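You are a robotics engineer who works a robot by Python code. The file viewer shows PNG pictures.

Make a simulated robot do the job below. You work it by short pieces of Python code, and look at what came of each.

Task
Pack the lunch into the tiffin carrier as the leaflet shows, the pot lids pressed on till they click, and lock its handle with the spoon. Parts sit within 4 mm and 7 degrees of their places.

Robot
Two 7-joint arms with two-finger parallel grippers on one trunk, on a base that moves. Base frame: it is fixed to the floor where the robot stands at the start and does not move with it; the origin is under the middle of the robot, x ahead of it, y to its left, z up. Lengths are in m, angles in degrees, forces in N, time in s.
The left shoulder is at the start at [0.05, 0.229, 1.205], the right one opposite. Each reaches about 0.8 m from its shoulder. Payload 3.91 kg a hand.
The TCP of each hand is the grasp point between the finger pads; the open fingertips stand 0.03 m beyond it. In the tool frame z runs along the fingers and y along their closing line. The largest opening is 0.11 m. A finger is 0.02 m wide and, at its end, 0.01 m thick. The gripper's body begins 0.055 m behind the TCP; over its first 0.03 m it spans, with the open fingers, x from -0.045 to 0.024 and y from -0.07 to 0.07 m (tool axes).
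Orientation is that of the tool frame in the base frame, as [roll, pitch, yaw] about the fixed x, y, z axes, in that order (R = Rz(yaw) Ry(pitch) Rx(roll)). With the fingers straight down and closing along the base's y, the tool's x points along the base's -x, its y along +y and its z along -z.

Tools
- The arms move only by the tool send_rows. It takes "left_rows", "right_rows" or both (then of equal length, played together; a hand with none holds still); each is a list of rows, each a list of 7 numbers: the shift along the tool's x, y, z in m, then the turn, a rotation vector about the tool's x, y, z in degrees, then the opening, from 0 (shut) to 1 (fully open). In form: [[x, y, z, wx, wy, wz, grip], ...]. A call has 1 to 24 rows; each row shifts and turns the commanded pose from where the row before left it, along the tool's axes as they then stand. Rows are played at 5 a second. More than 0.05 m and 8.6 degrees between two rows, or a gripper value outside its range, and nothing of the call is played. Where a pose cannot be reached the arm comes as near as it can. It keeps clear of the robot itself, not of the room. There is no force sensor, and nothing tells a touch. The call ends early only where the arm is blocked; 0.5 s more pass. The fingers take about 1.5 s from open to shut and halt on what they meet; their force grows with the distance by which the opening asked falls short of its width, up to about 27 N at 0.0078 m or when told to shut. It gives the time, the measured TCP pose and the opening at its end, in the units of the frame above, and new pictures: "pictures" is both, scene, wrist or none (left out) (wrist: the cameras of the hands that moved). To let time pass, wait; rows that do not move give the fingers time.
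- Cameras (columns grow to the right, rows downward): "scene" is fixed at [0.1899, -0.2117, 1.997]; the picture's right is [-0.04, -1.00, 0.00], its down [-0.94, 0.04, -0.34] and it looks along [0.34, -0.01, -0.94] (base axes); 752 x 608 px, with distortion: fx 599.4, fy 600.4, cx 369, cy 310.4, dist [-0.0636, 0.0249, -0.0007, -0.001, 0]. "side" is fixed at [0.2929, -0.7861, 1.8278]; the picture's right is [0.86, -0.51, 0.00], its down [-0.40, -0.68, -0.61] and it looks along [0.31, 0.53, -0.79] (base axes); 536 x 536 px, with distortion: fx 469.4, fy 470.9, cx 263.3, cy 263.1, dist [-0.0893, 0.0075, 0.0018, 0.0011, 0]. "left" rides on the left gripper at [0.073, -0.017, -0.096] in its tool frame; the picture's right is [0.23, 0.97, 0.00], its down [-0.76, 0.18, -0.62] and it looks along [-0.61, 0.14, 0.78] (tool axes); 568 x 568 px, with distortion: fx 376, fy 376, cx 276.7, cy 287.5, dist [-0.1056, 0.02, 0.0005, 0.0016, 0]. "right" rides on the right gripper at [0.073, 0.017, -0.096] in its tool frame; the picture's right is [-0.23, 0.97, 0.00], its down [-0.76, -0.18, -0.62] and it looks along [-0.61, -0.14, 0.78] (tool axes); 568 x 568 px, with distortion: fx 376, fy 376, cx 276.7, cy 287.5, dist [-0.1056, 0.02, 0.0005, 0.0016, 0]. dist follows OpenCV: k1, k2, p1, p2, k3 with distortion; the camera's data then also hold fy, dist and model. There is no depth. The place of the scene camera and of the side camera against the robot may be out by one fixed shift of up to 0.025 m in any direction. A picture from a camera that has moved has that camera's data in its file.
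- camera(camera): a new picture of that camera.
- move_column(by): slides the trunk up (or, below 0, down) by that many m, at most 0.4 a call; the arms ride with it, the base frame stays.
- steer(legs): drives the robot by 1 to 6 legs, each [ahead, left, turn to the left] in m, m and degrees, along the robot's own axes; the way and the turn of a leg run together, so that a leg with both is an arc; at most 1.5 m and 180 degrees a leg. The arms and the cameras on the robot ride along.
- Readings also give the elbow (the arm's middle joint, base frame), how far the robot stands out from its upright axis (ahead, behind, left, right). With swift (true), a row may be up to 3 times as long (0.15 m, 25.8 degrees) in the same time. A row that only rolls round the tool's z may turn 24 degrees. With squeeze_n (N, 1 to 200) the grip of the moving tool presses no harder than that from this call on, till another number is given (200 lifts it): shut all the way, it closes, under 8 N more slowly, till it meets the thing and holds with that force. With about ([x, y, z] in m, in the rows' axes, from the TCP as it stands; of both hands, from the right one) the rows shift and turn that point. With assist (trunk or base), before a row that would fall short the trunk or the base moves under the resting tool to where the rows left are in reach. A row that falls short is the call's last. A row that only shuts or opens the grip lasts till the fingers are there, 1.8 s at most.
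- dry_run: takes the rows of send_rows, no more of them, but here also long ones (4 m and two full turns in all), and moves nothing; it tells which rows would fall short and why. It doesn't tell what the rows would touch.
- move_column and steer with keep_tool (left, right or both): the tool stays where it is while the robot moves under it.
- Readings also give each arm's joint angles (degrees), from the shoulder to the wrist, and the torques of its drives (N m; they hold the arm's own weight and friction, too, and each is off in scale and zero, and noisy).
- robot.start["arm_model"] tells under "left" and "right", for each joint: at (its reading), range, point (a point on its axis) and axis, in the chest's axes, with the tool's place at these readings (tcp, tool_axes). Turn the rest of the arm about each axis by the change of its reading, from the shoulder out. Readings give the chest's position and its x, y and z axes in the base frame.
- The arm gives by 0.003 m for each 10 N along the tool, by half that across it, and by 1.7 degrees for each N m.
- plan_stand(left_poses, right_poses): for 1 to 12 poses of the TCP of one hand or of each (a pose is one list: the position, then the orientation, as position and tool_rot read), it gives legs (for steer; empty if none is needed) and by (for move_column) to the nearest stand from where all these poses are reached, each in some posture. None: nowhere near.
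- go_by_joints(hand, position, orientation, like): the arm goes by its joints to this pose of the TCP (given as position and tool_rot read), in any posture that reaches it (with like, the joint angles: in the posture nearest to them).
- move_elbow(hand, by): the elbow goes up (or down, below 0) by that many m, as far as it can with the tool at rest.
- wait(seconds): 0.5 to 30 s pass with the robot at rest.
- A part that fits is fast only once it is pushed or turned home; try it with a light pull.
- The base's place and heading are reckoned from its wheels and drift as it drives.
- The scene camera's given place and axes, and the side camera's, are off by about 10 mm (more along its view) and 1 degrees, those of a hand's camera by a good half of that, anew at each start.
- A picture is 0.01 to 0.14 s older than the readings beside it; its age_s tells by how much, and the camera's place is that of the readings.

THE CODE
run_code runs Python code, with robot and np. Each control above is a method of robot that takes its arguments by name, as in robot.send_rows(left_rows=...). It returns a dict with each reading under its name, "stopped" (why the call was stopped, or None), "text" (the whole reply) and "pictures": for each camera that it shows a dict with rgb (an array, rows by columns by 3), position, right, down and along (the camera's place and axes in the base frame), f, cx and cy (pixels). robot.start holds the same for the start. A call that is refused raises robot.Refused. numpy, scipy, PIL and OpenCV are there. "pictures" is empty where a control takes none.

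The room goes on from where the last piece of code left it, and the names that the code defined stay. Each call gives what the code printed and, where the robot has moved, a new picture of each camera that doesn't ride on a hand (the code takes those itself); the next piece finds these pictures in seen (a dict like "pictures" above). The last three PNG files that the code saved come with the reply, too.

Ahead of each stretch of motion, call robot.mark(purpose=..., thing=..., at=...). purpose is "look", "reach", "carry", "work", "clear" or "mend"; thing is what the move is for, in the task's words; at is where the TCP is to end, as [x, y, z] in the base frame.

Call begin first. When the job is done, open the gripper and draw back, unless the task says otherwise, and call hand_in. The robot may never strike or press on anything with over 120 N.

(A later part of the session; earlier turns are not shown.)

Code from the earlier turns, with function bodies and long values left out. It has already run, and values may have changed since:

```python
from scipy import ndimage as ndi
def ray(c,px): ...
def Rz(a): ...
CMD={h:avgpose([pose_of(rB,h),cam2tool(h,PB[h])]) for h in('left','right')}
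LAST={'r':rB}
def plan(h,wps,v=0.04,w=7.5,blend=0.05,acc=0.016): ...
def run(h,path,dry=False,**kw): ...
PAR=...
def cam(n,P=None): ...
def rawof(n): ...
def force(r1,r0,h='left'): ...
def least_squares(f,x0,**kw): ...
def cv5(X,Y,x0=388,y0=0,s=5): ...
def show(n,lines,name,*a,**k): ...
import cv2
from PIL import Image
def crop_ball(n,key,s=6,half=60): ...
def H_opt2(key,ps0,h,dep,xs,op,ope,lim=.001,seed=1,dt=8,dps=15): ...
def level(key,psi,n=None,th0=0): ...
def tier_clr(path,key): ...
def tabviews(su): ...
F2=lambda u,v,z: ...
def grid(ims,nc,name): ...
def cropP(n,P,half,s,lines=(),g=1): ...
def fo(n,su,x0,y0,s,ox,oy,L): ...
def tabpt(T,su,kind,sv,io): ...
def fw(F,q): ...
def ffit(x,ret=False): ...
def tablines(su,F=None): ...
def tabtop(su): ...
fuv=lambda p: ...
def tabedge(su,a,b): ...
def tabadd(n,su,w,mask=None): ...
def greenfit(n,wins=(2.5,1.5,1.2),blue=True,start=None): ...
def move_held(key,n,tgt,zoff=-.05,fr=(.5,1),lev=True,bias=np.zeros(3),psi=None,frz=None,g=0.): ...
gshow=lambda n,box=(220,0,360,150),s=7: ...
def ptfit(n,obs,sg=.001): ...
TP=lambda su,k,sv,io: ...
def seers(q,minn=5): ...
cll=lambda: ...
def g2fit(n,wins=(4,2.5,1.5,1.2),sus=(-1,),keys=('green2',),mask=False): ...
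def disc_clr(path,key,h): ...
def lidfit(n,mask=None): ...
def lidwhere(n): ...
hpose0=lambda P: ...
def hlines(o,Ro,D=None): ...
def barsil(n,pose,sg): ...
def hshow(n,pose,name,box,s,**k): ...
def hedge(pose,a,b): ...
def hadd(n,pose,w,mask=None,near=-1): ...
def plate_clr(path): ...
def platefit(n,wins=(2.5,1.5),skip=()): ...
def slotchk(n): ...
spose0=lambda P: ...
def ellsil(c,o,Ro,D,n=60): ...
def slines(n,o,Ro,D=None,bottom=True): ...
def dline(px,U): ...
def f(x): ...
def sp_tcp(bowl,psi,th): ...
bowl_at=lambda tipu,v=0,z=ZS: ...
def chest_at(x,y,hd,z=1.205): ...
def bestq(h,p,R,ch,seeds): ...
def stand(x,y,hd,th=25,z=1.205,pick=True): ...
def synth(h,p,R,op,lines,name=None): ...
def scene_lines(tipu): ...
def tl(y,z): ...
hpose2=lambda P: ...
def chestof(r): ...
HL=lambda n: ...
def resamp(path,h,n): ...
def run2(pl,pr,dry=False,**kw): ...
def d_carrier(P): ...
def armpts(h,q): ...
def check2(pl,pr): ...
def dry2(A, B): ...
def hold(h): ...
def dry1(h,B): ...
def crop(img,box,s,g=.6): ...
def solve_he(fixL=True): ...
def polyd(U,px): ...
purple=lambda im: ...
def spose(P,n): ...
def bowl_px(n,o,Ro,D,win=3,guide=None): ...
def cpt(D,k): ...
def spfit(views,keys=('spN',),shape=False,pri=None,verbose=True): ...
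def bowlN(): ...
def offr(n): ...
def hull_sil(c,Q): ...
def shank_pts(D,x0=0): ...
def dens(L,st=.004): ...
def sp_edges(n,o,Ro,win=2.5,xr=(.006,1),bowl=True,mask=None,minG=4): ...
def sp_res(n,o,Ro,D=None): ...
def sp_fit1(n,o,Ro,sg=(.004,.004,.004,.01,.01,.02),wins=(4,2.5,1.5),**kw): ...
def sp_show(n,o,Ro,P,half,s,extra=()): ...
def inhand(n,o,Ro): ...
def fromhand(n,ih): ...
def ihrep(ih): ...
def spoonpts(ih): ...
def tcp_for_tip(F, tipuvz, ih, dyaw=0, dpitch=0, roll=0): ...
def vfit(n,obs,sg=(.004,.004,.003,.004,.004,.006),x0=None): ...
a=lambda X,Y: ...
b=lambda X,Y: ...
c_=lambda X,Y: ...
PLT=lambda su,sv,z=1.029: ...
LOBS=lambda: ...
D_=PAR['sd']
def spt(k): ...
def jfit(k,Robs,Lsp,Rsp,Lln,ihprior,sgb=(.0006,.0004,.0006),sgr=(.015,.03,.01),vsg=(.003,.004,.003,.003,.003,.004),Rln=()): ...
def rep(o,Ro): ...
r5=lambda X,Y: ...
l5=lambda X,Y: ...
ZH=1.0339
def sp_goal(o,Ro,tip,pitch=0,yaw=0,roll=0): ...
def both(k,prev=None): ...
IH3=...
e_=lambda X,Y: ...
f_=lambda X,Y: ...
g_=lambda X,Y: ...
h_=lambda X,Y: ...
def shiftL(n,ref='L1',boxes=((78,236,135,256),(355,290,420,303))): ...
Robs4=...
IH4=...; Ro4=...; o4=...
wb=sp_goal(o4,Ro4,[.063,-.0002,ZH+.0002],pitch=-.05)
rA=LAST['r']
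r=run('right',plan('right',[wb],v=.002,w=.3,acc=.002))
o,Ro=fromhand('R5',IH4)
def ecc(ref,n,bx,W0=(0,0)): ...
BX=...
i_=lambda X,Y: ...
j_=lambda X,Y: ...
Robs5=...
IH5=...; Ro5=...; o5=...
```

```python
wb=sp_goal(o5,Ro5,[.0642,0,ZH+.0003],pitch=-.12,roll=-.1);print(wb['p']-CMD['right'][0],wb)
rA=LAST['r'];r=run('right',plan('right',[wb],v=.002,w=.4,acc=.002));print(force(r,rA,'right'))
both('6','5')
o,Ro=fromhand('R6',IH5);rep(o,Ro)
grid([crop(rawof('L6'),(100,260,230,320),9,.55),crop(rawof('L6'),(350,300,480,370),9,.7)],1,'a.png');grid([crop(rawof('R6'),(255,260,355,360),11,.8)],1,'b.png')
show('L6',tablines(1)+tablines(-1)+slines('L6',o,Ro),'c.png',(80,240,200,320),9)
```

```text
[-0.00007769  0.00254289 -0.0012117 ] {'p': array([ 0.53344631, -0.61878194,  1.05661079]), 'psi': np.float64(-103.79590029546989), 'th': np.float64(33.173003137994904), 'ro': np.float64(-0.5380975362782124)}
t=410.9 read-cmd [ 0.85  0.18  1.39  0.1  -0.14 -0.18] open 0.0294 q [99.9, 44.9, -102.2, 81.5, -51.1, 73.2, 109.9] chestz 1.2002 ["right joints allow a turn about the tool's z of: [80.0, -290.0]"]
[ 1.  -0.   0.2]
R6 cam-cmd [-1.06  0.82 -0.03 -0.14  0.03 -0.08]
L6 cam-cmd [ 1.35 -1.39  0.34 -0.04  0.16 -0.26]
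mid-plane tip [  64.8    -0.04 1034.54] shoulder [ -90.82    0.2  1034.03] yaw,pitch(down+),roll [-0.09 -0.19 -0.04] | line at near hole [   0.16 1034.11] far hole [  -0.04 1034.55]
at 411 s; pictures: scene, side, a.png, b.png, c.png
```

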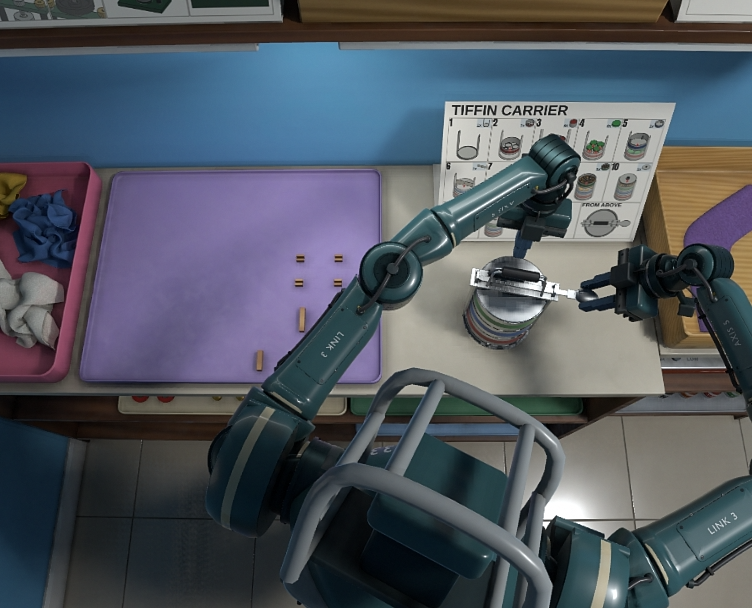

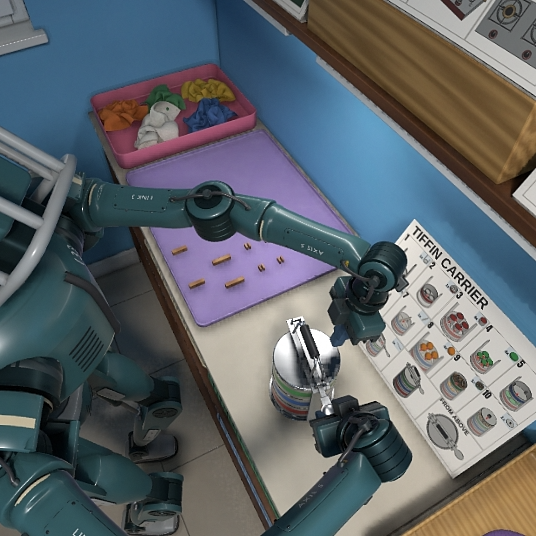

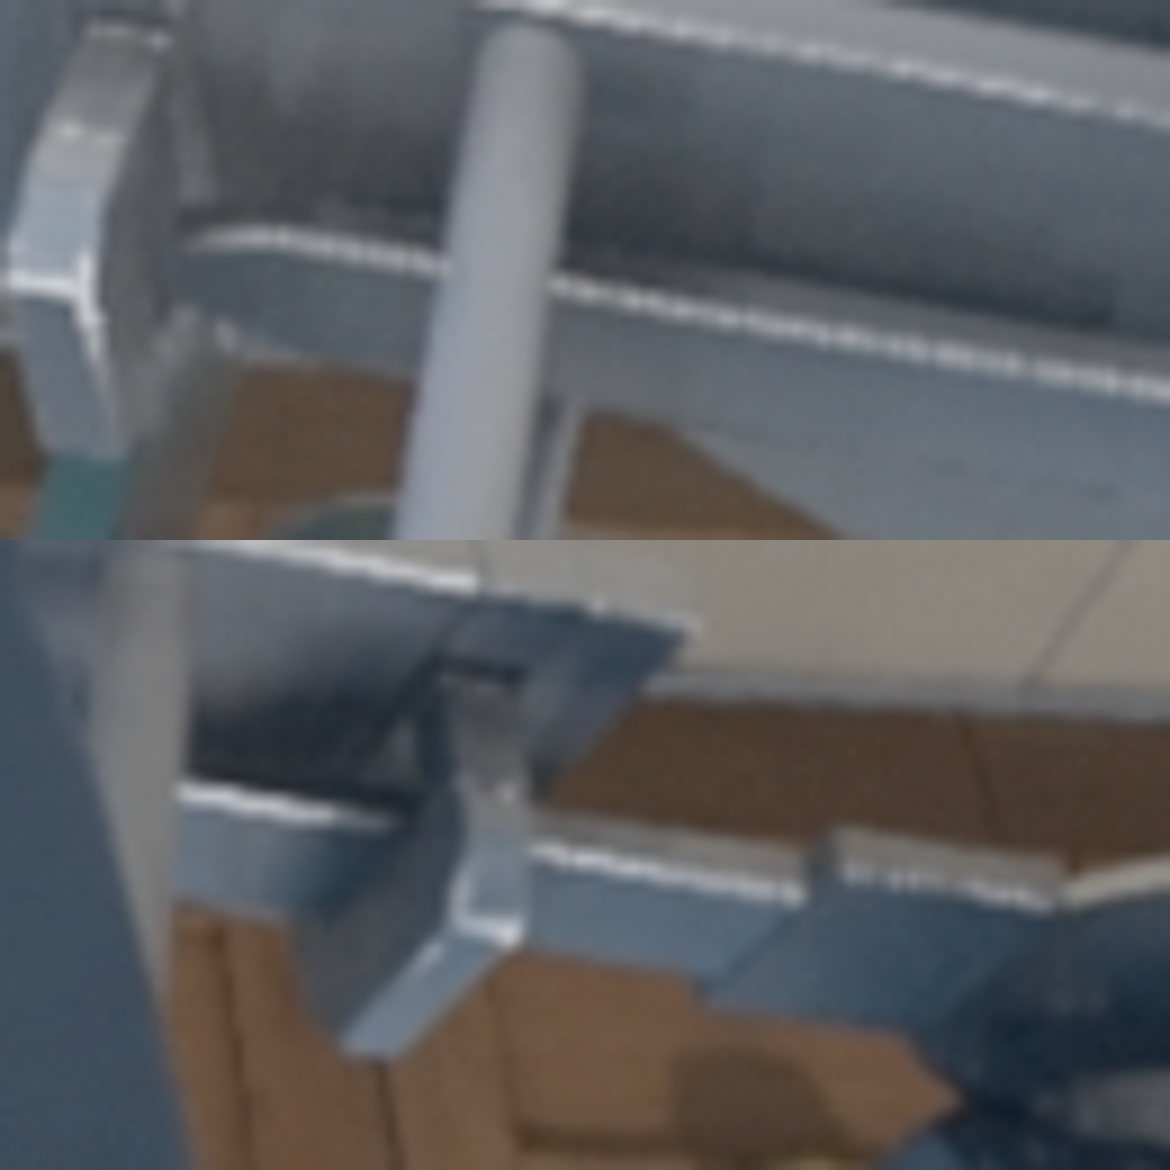

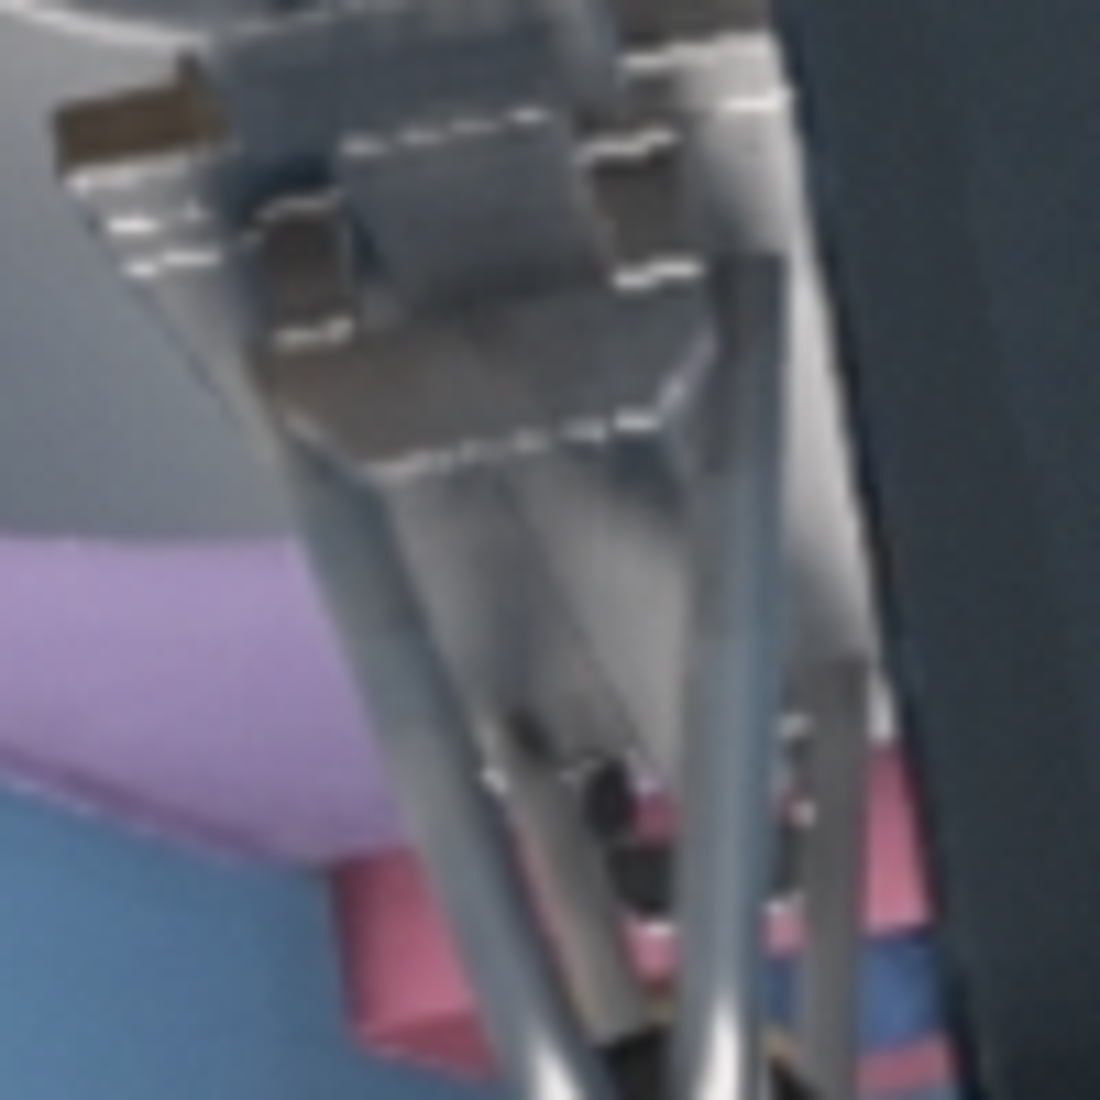

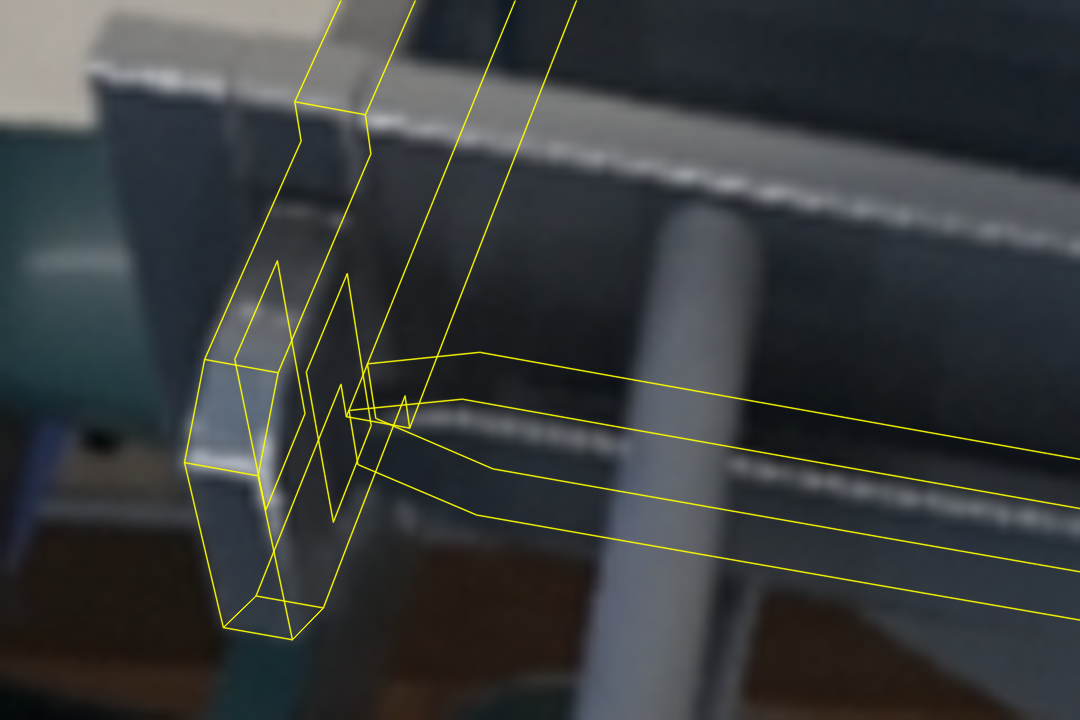

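```python
k_=lambda X,Y:cv5(X,Y,255,260,11)
print(' '.join(f"{k}{ecc('L1','L6',b)}" for k,b in BX.items() if k!='base'))
Robs6=[(PLT(-1,-1),k_(66,185)),(PLT(-1,-1,1.026),k_(53,112)),(TP(-1,'top',-1,1),k_(358,473)),(TP(-1,'top',1,1),k_(662,418)),(TP(-1,'hl',-1,1),k_(272,342)),(TP(-1,'hl',1,1),k_(703,264))]
IH6,o6,Ro6=jfit('6',Robs6,[('tp-',i_(275,235)),('in-',j_(803,895)),('shB-',j_(836,828))],[('in-',k_(338,153))],
  [((-D_[1],0),[i_(400,260),i_(600,292),i_(900,345),i_(1150,385),j_(220,797),j_(560,853),j_(780,890)]),((D_[1],0),[j_(560,955),j_(690,985)])],IH5,sgb=(.0003,.0002,.0003),sgr=(.005,.02,.005),Rln=[((-D_[1],0),[k_(355,205),k_(400,300),k_(510,490),k_(640,765)]),((D_[1],-D_[4]),[k_(582,170),k_(612,262)])])
show('R6',slines('R6',o6,Ro6)+tablines(1)+tablines(-1),'b.png',(255,250,345,360),10);show('L6',tablines(1)+tablines(-1)+slines('L6',o6,Ro6),'c.png',(80,250,160,320),13)
```

```text
tray[0.35 0.27] knob[0.31 0.16] ltab[-0.16  0.01] rtab[ 0.33 -0.24] lplate[ 0.23 -0.11] lid[ 0.13 -0.03] finger[0.08 0.06]
Rview [ 3.2  0.7 -0.3] [ 0.06  0.1  -0.06] inhand d [ 0.09  0.15 -0.06] [ 0.02  0.08 -0.05]
res [ 0.1 -2.1  0.5 -1.3  0.1  0.4 -0.1  0.4  0.3  0.4 -0.4  0.2  0.3 -0.   0.4  0.2 -1.4 -0.4 -1.5 -0.   0.5 -0.  -0.1 -0.6 -0.1 -0.3 -0.3 -0.1  1.1  0.6  0.1
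  1.2 -0.3 -0.6 -0.8]
mid-plane tip [  64.95    0.72 1034.98] shoulder [ -90.66    1.08 1034.61] yaw,pitch(down+),roll [-0.13 -0.14  0.  ] | line at near hole [   1.03 1034.66] far hole [   0.71 1034.99]
at 411 s; pictures: b.png, c.png
```

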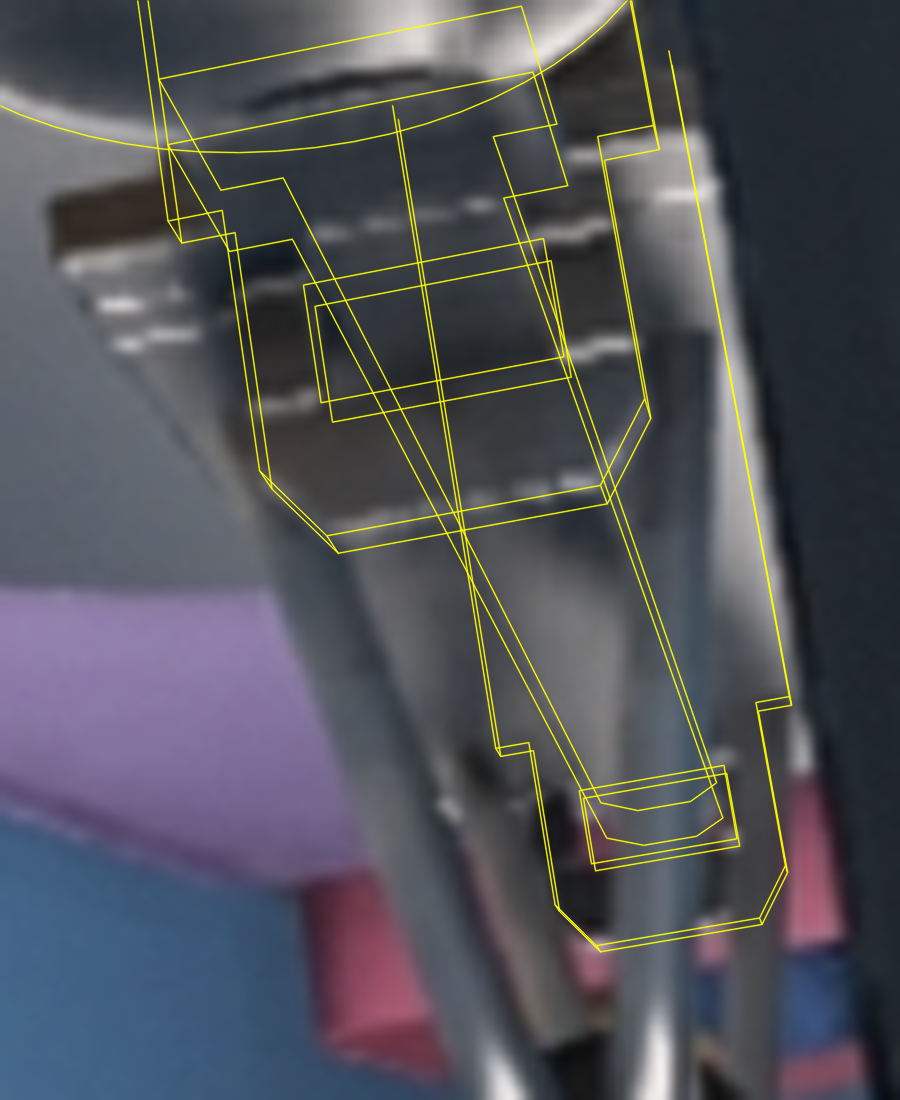

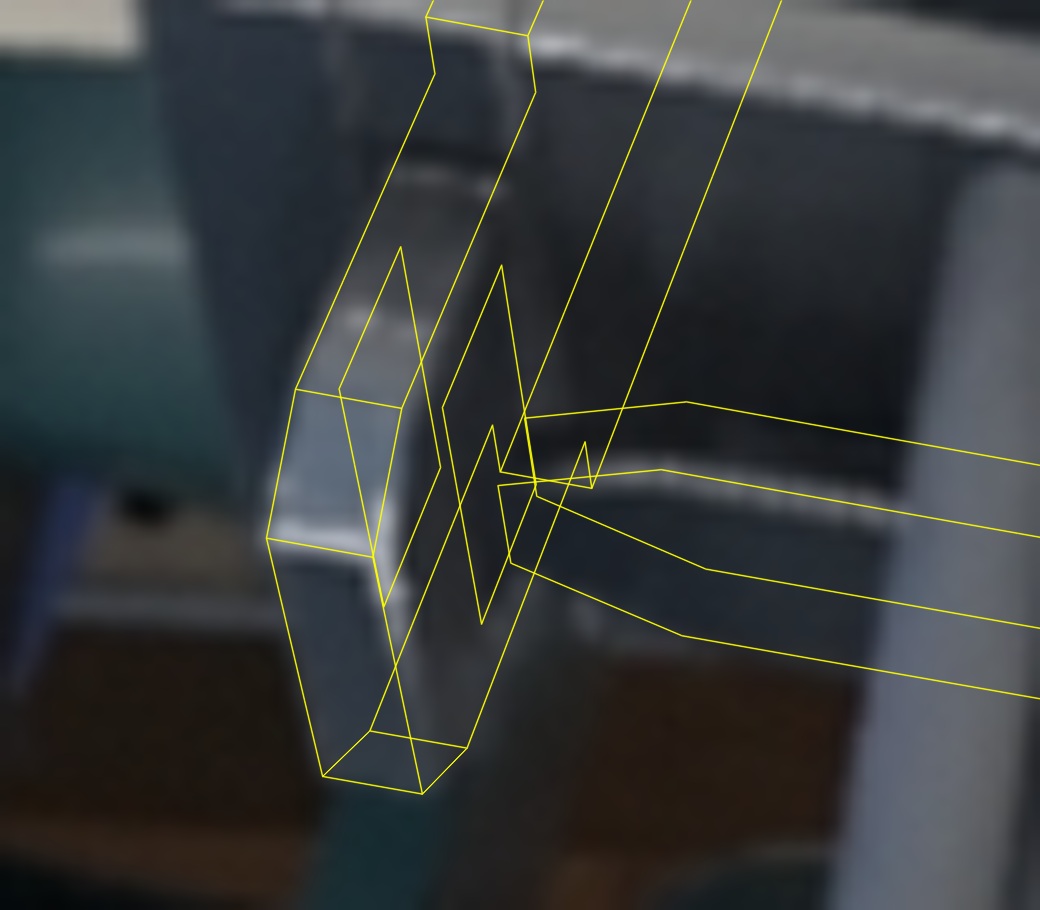

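```python
wa=sp_goal(o6,Ro6,[.0655,.0003,1.0342],pitch=-.05,yaw=-.1);wb=sp_goal(o6,Ro6,[.071,.0003,1.0342],pitch=-.05,yaw=-.1);print(wb['p']-CMD['right'][0],wb)
rA=LAST['r'];r=run('right',plan('right',[dict(wa,b=.0002),wb],v=.0018,w=.4,acc=.001));print(force(r,rA,'right'))
both('7','6')
o,Ro=fromhand('R7',IH6);rep(o,Ro);print(' '.join(f"{k}{ecc('L1','L7',b)}" for k,b in BX.items() if k!='base'))
grid([crop(rawof('L7'),(80,260,210,320),9,.55),crop(rawof('L7'),(350,300,480,370),9,.7)],1,'a.png');grid([crop(rawof('R7'),(255,260,355,360),11,.8)],1,'b.png')
show('L7',tablines(1)+tablines(-1)+slines('L7',o,Ro),'c.png',(80,240,200,320),9)
```

```text
[ 0.00193356  0.00578909 -0.00048136] {'p': array([ 0.53537987, -0.61299284,  1.05612943]), 'psi': np.float64(-103.76152078862788), 'th': np.float64(33.08786607518897), 'ro': np.float64(-0.5324051114959393)}
t=412.2 read-cmd [ 0.92  0.79  0.87  0.01 -0.03 -0.06] open 0.0294 q [99.7, 44.3, -102.1, 81.5, -51.2, 72.7, 110.4] chestz 1.2002 ["right joints allow a turn about the tool's z of: [80.0, -290.0]"]
[-1.2  0.3 -0.3]
R7 cam-cmd [ 0.88  0.57 -1.85 -0.03 -0.05 -0.08]
L7 cam-cmd [ 1.45 -1.39  0.24 -0.04  0.16 -0.26]
mid-plane tip [  71.28   -0.17 1033.44] shoulder [ -84.34   -0.02 1033.29] yaw,pitch(down+),roll [-0.06 -0.05  0.01] | line at near hole [  -0.04 1033.31] far hole [  -0.17 1033.44]
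tray[0.4  0.31] knob[0.35 0.14] ltab[0.07 0.15] rtab[ 0.14 -0.08] lplate[0.29 0.09] lid[0.35 0.14] finger[0.12 0.1 ]
at 412 s; pictures: scene, side, a.png, b.png, c.png
```

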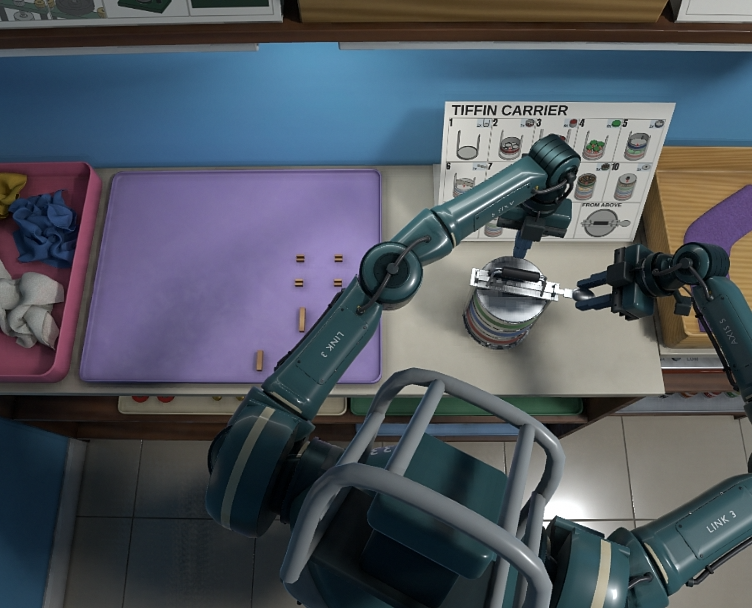

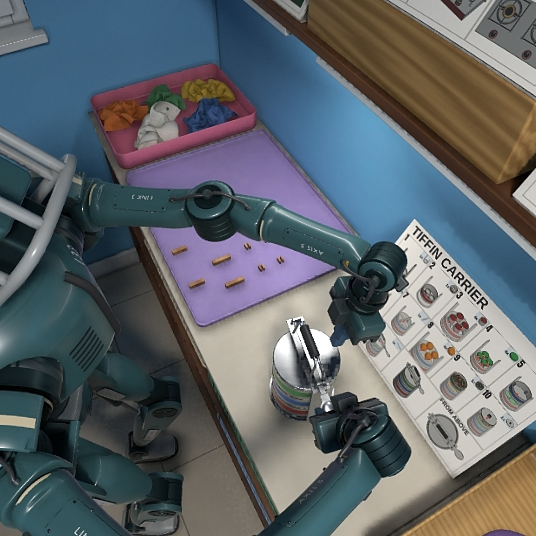

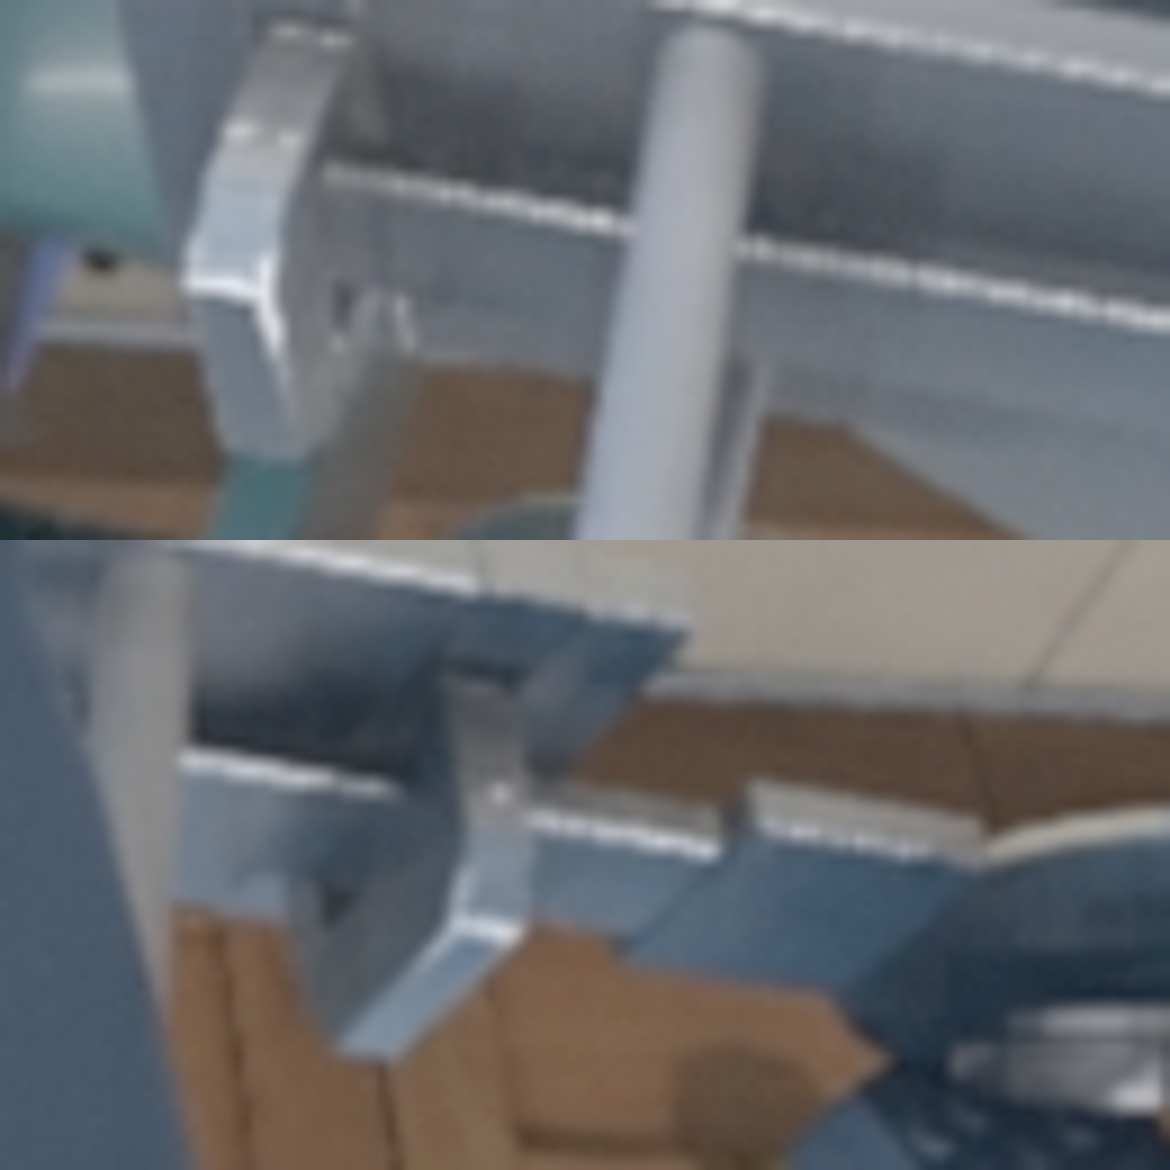

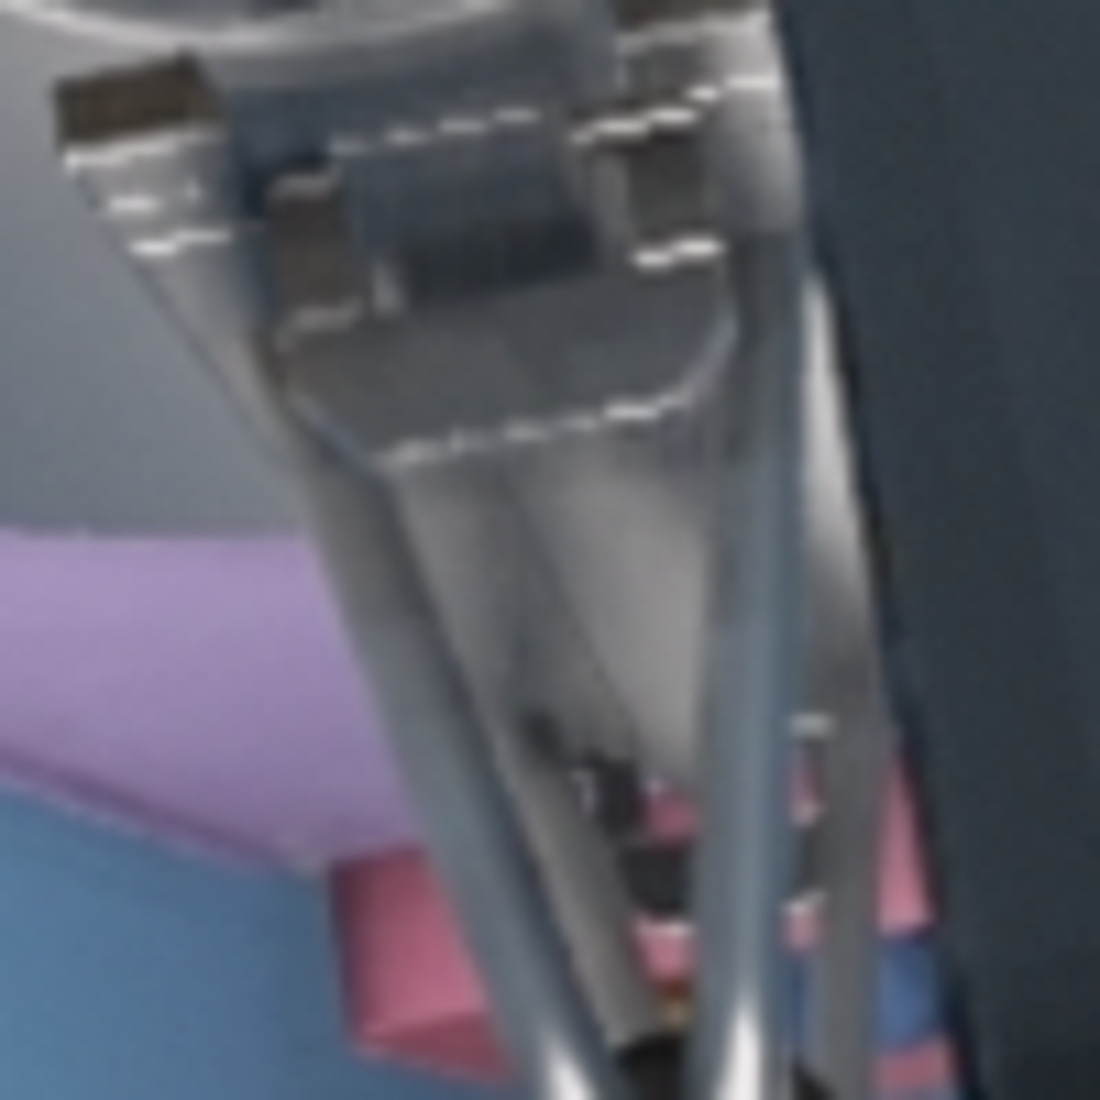

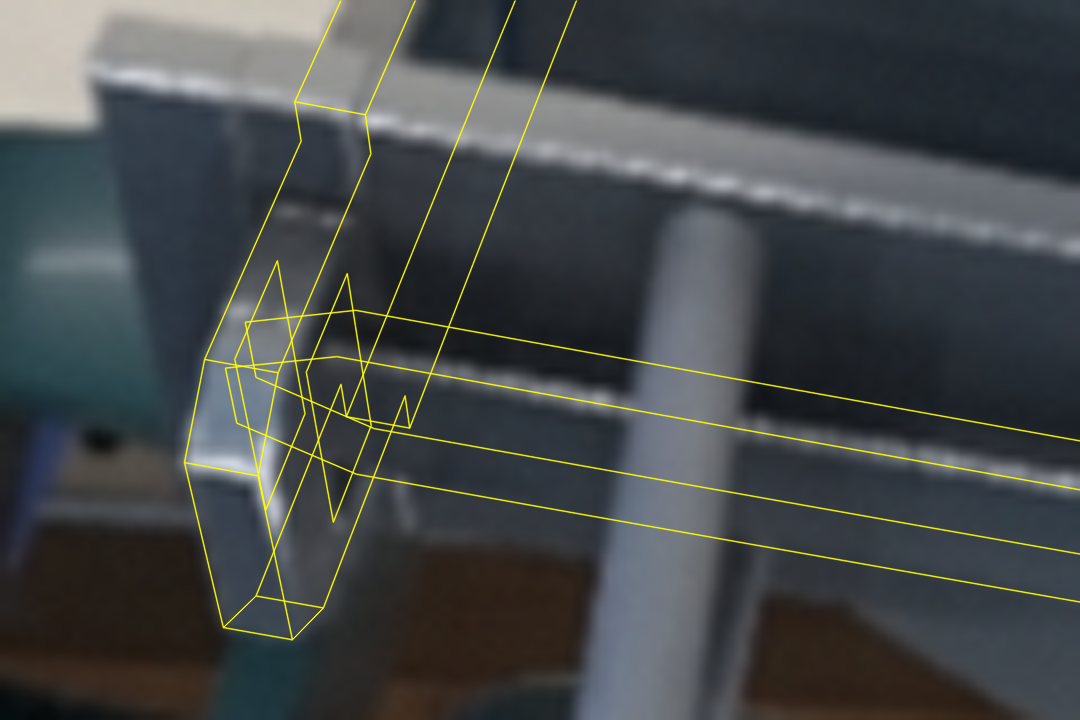

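```python
def on_v(n,px,v):
    c=cam(n);d=ray(c,np.array([px]))[0];Rf=Rz(np.degrees(PAR['F'][2]));p=fuv(c['position'])/1000;d=d@Rf;return ((p+d*(v-p[1])/d[1])*1000).round(2)
dL=np.array([.25,.05])
for nm,n,px,v in(('in-','L6',j_(803,895),-.0048+.001),('in-','L7',j_(718,852),-.0048),('shB-','L7',j_(752,783),-.0077),('tab outer top','L7',j_(524,932),-.0069)): print(nm,n,on_v(n,np.array(px)-dL,v))
gap=(-69.63-on_v('L7',np.array(j_(718,852))-dL,-.0048)[0])/1000;print('gap',gap)
U=Rz(np.degrees(PAR['F'][2]))[:,0];Vv=Rz(np.degrees(PAR['F'][2]))[:,1]
rA=LAST['r'];r=run('right',plan('right',[dict(d=U*(gap-.0003)+Vv*.0002)],v=.003,acc=.001));print(force(r,rA,'right'))
both('8','7')
o,Ro=fromhand('R8',IH6);rep(o,Ro);print(' '.join(f"{k}{ecc('L1','L8',b)}" for k,b in BX.items() if k!='base'))
grid([crop(rawof('L8'),(50,250,180,320),9,.55),crop(rawof('L8'),(350,300,480,370),9,.7)],1,'a.png');grid([crop(rawof('R8'),(245,240,345,340),11,.8)],1,'b.png')
show('L8',tablines(1)+tablines(-1)+slines('L8',o,Ro),'c.png',(50,220,548,400),3)
```

```text
in- L6 [ -90.3    -3.8  1036.05]
in- L7 [ -84.62   -4.8  1034.85]
shB- L7 [ -85.65   -7.7  1031.94]
tab outer top L7 [ -70.01   -6.9  1043.63]
gap 0.014990000000000009
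t=414.0 read-cmd [ 0.18 -0.44 -0.13  0.01 -0.03 -0.16] open 0.0294 q [101.6, 42.9, -104.4, 82.7, -49.9, 70.8, 111.7] chestz 1.1964 ["right joints allow a turn about the tool's z of: [80.0, -290.0]"]
[ 2.   1.5 -1. ]
R8 cam-cmd [-0.06 -0.19 -2.03  0.    0.01 -0.15]
L8 cam-cmd [ 1.56 -1.42  0.43 -0.06  0.16 -0.25]
mid-plane tip [  85.19    0.23 1033.07] shoulder [ -70.42    0.54 1032.9 ] yaw,pitch(down+),roll [-0.11 -0.06  0.03] | line at near hole [   0.53 1032.9 ] far hole [   0.26 1033.05]
tray[0.37 0.35] knob[22.05 -4.18] ltab[0.16 0.02] rtab[-0.26 -0.29] lplate[0.34 0.01] lid[0.34 0.13] finger[0.44 0.28]
at 414 s; pictures: scene, side, a.png, b.png, c.png
```

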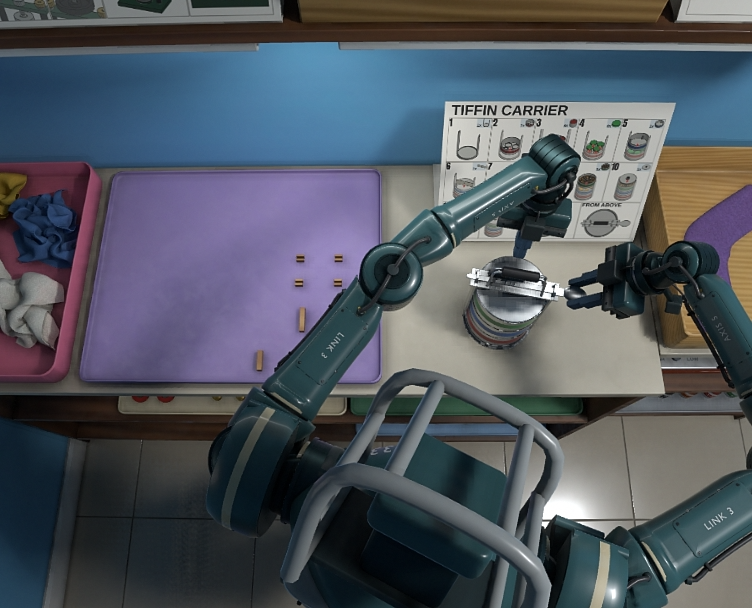

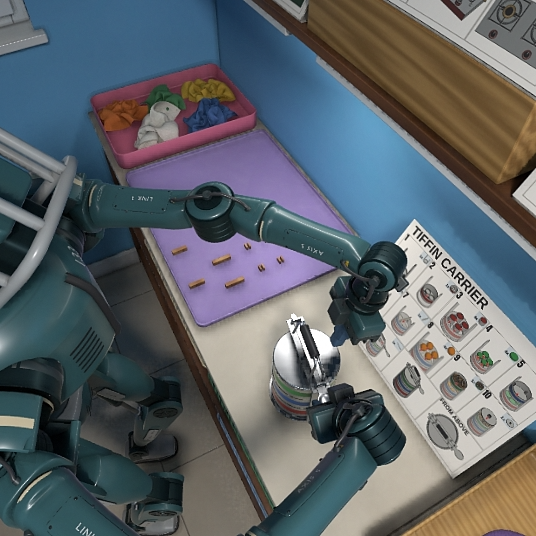

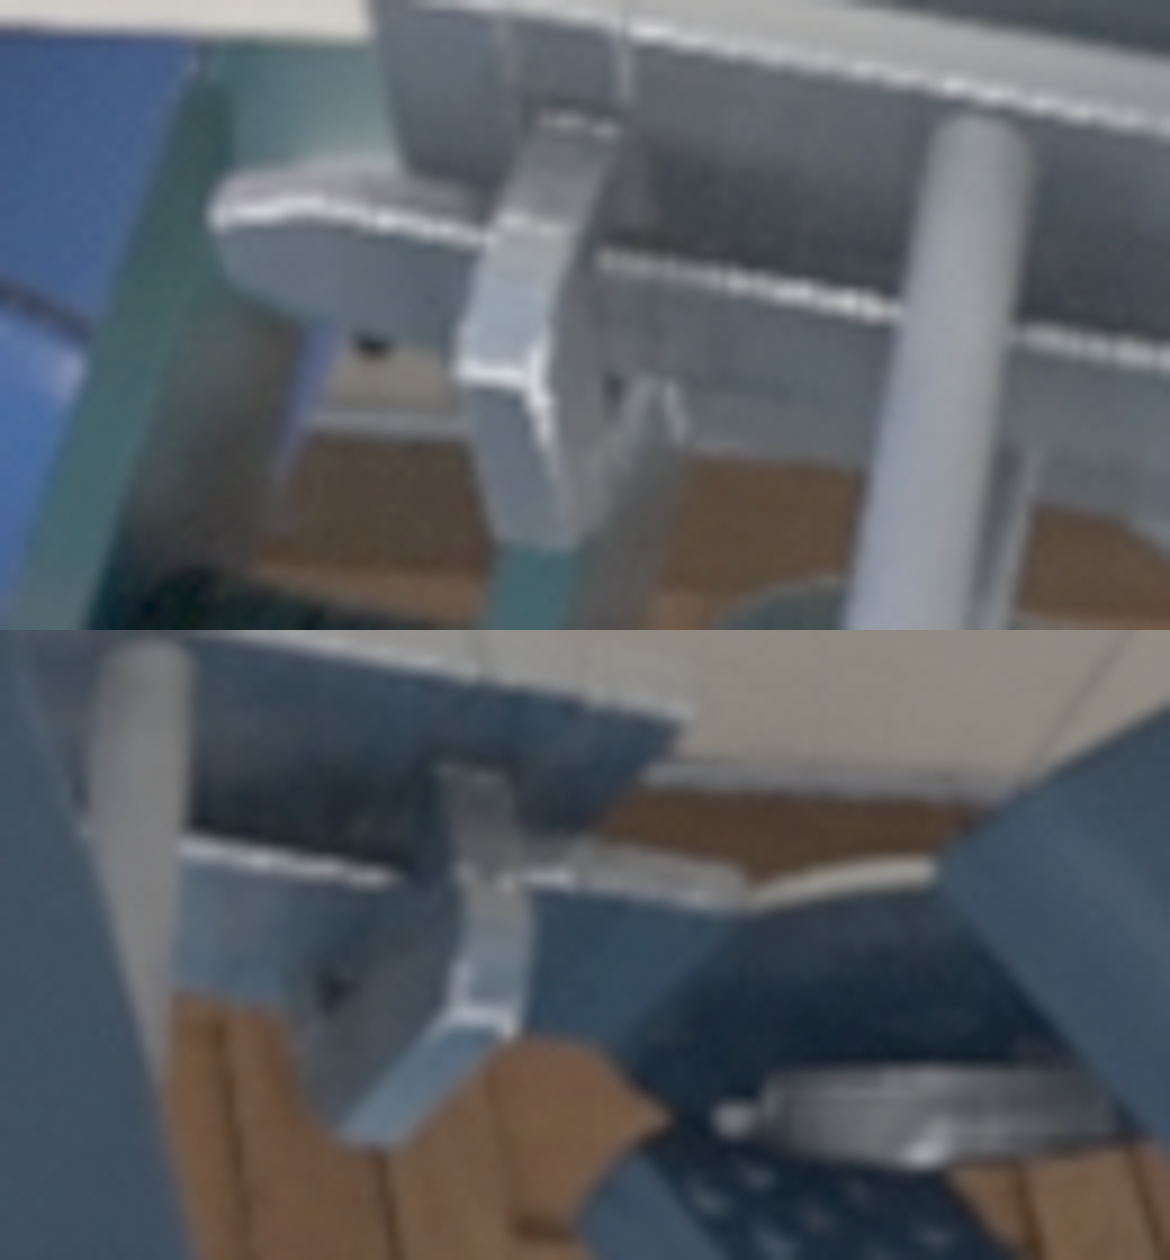

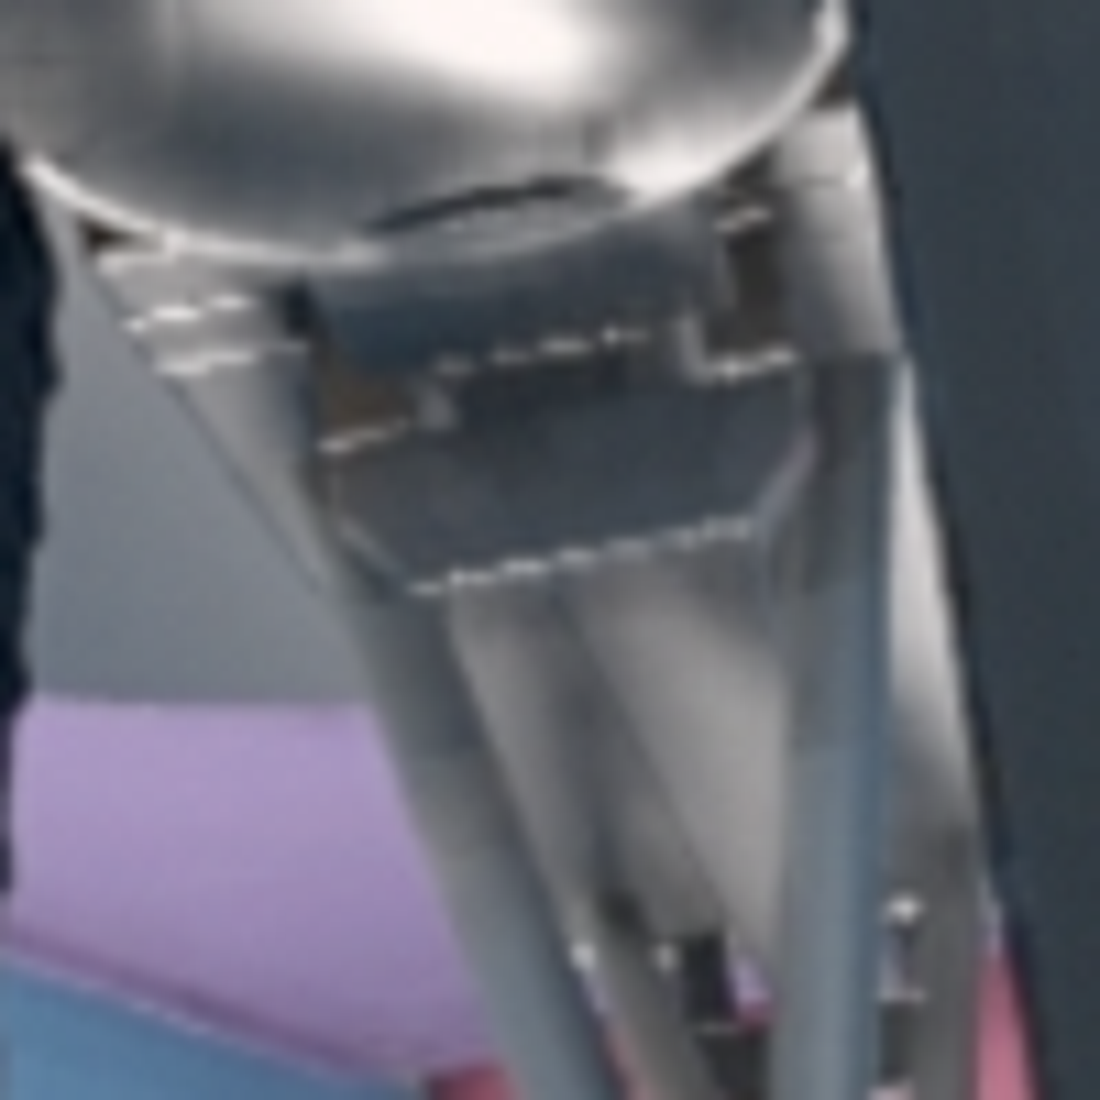

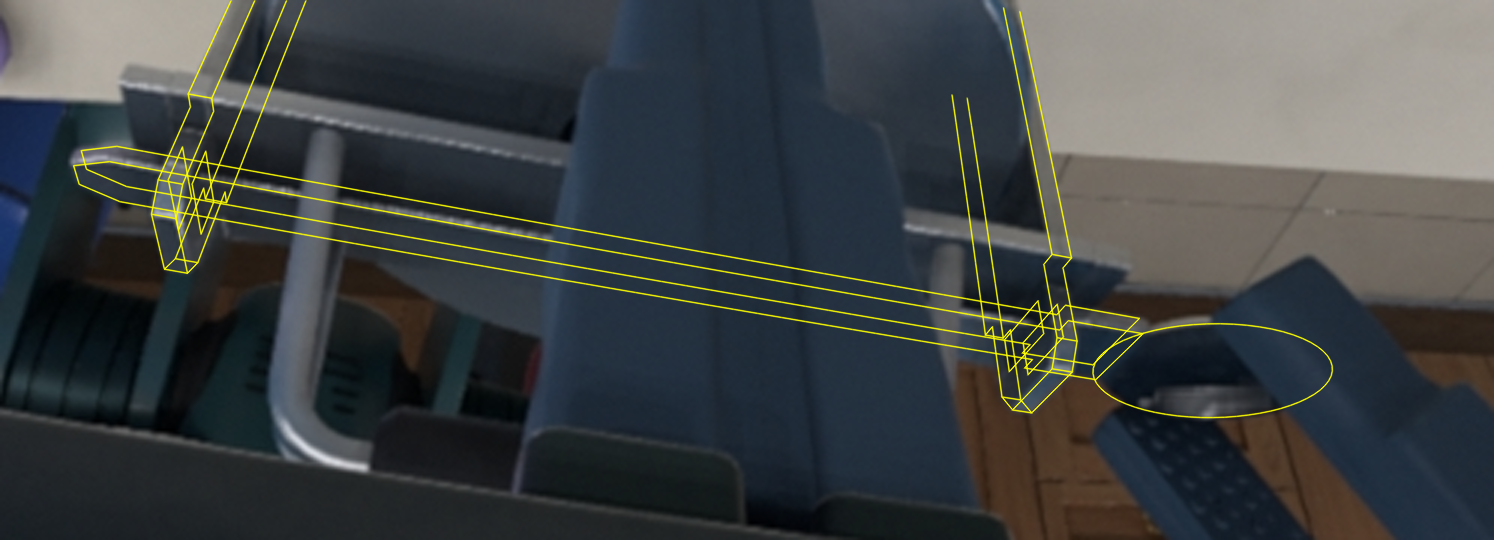

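```python
m_=lambda X,Y:cv5(X,Y-630,350,300,9);n_=lambda X,Y:cv5(X,Y,50,250,9)
b7=on_v('L7',np.array(j_(988,862))-dL,-.0077);b8=on_v('L8',np.array(m_(752,905))-dL,-.0077);print('collar back',b7,b8,'-> shoulder u',-84.62+b8[0]-b7[0])
print('tip-',on_v('L8',np.array(n_(212,215))-dL,-.0022),'tp-',on_v('L8',np.array(n_(320,205))-dL,-.0048))
grid([crop(rawof('L8'),(390,305,450,360),16,.55)],1,'a.png')
s=robot.camera(camera='scene')['pictures']['scene'];grid([crop(s['rgb'],(450,240,600,330),8,1)],1,'b.png')
Image.fromarray(crop(rawof('R1'),(0,160,160,320),6,1)).rotate(180).save('c.png')
```

```text
collar back [-100.02   -7.7  1034.52] [ -85.16   -7.7  1034.12] -> shoulder u -69.76
tip- [  85.87   -2.2  1034.1 ] tp- [  79.96   -4.8  1034.23]
at 414 s; pictures: a.png, b.png, c.png
```

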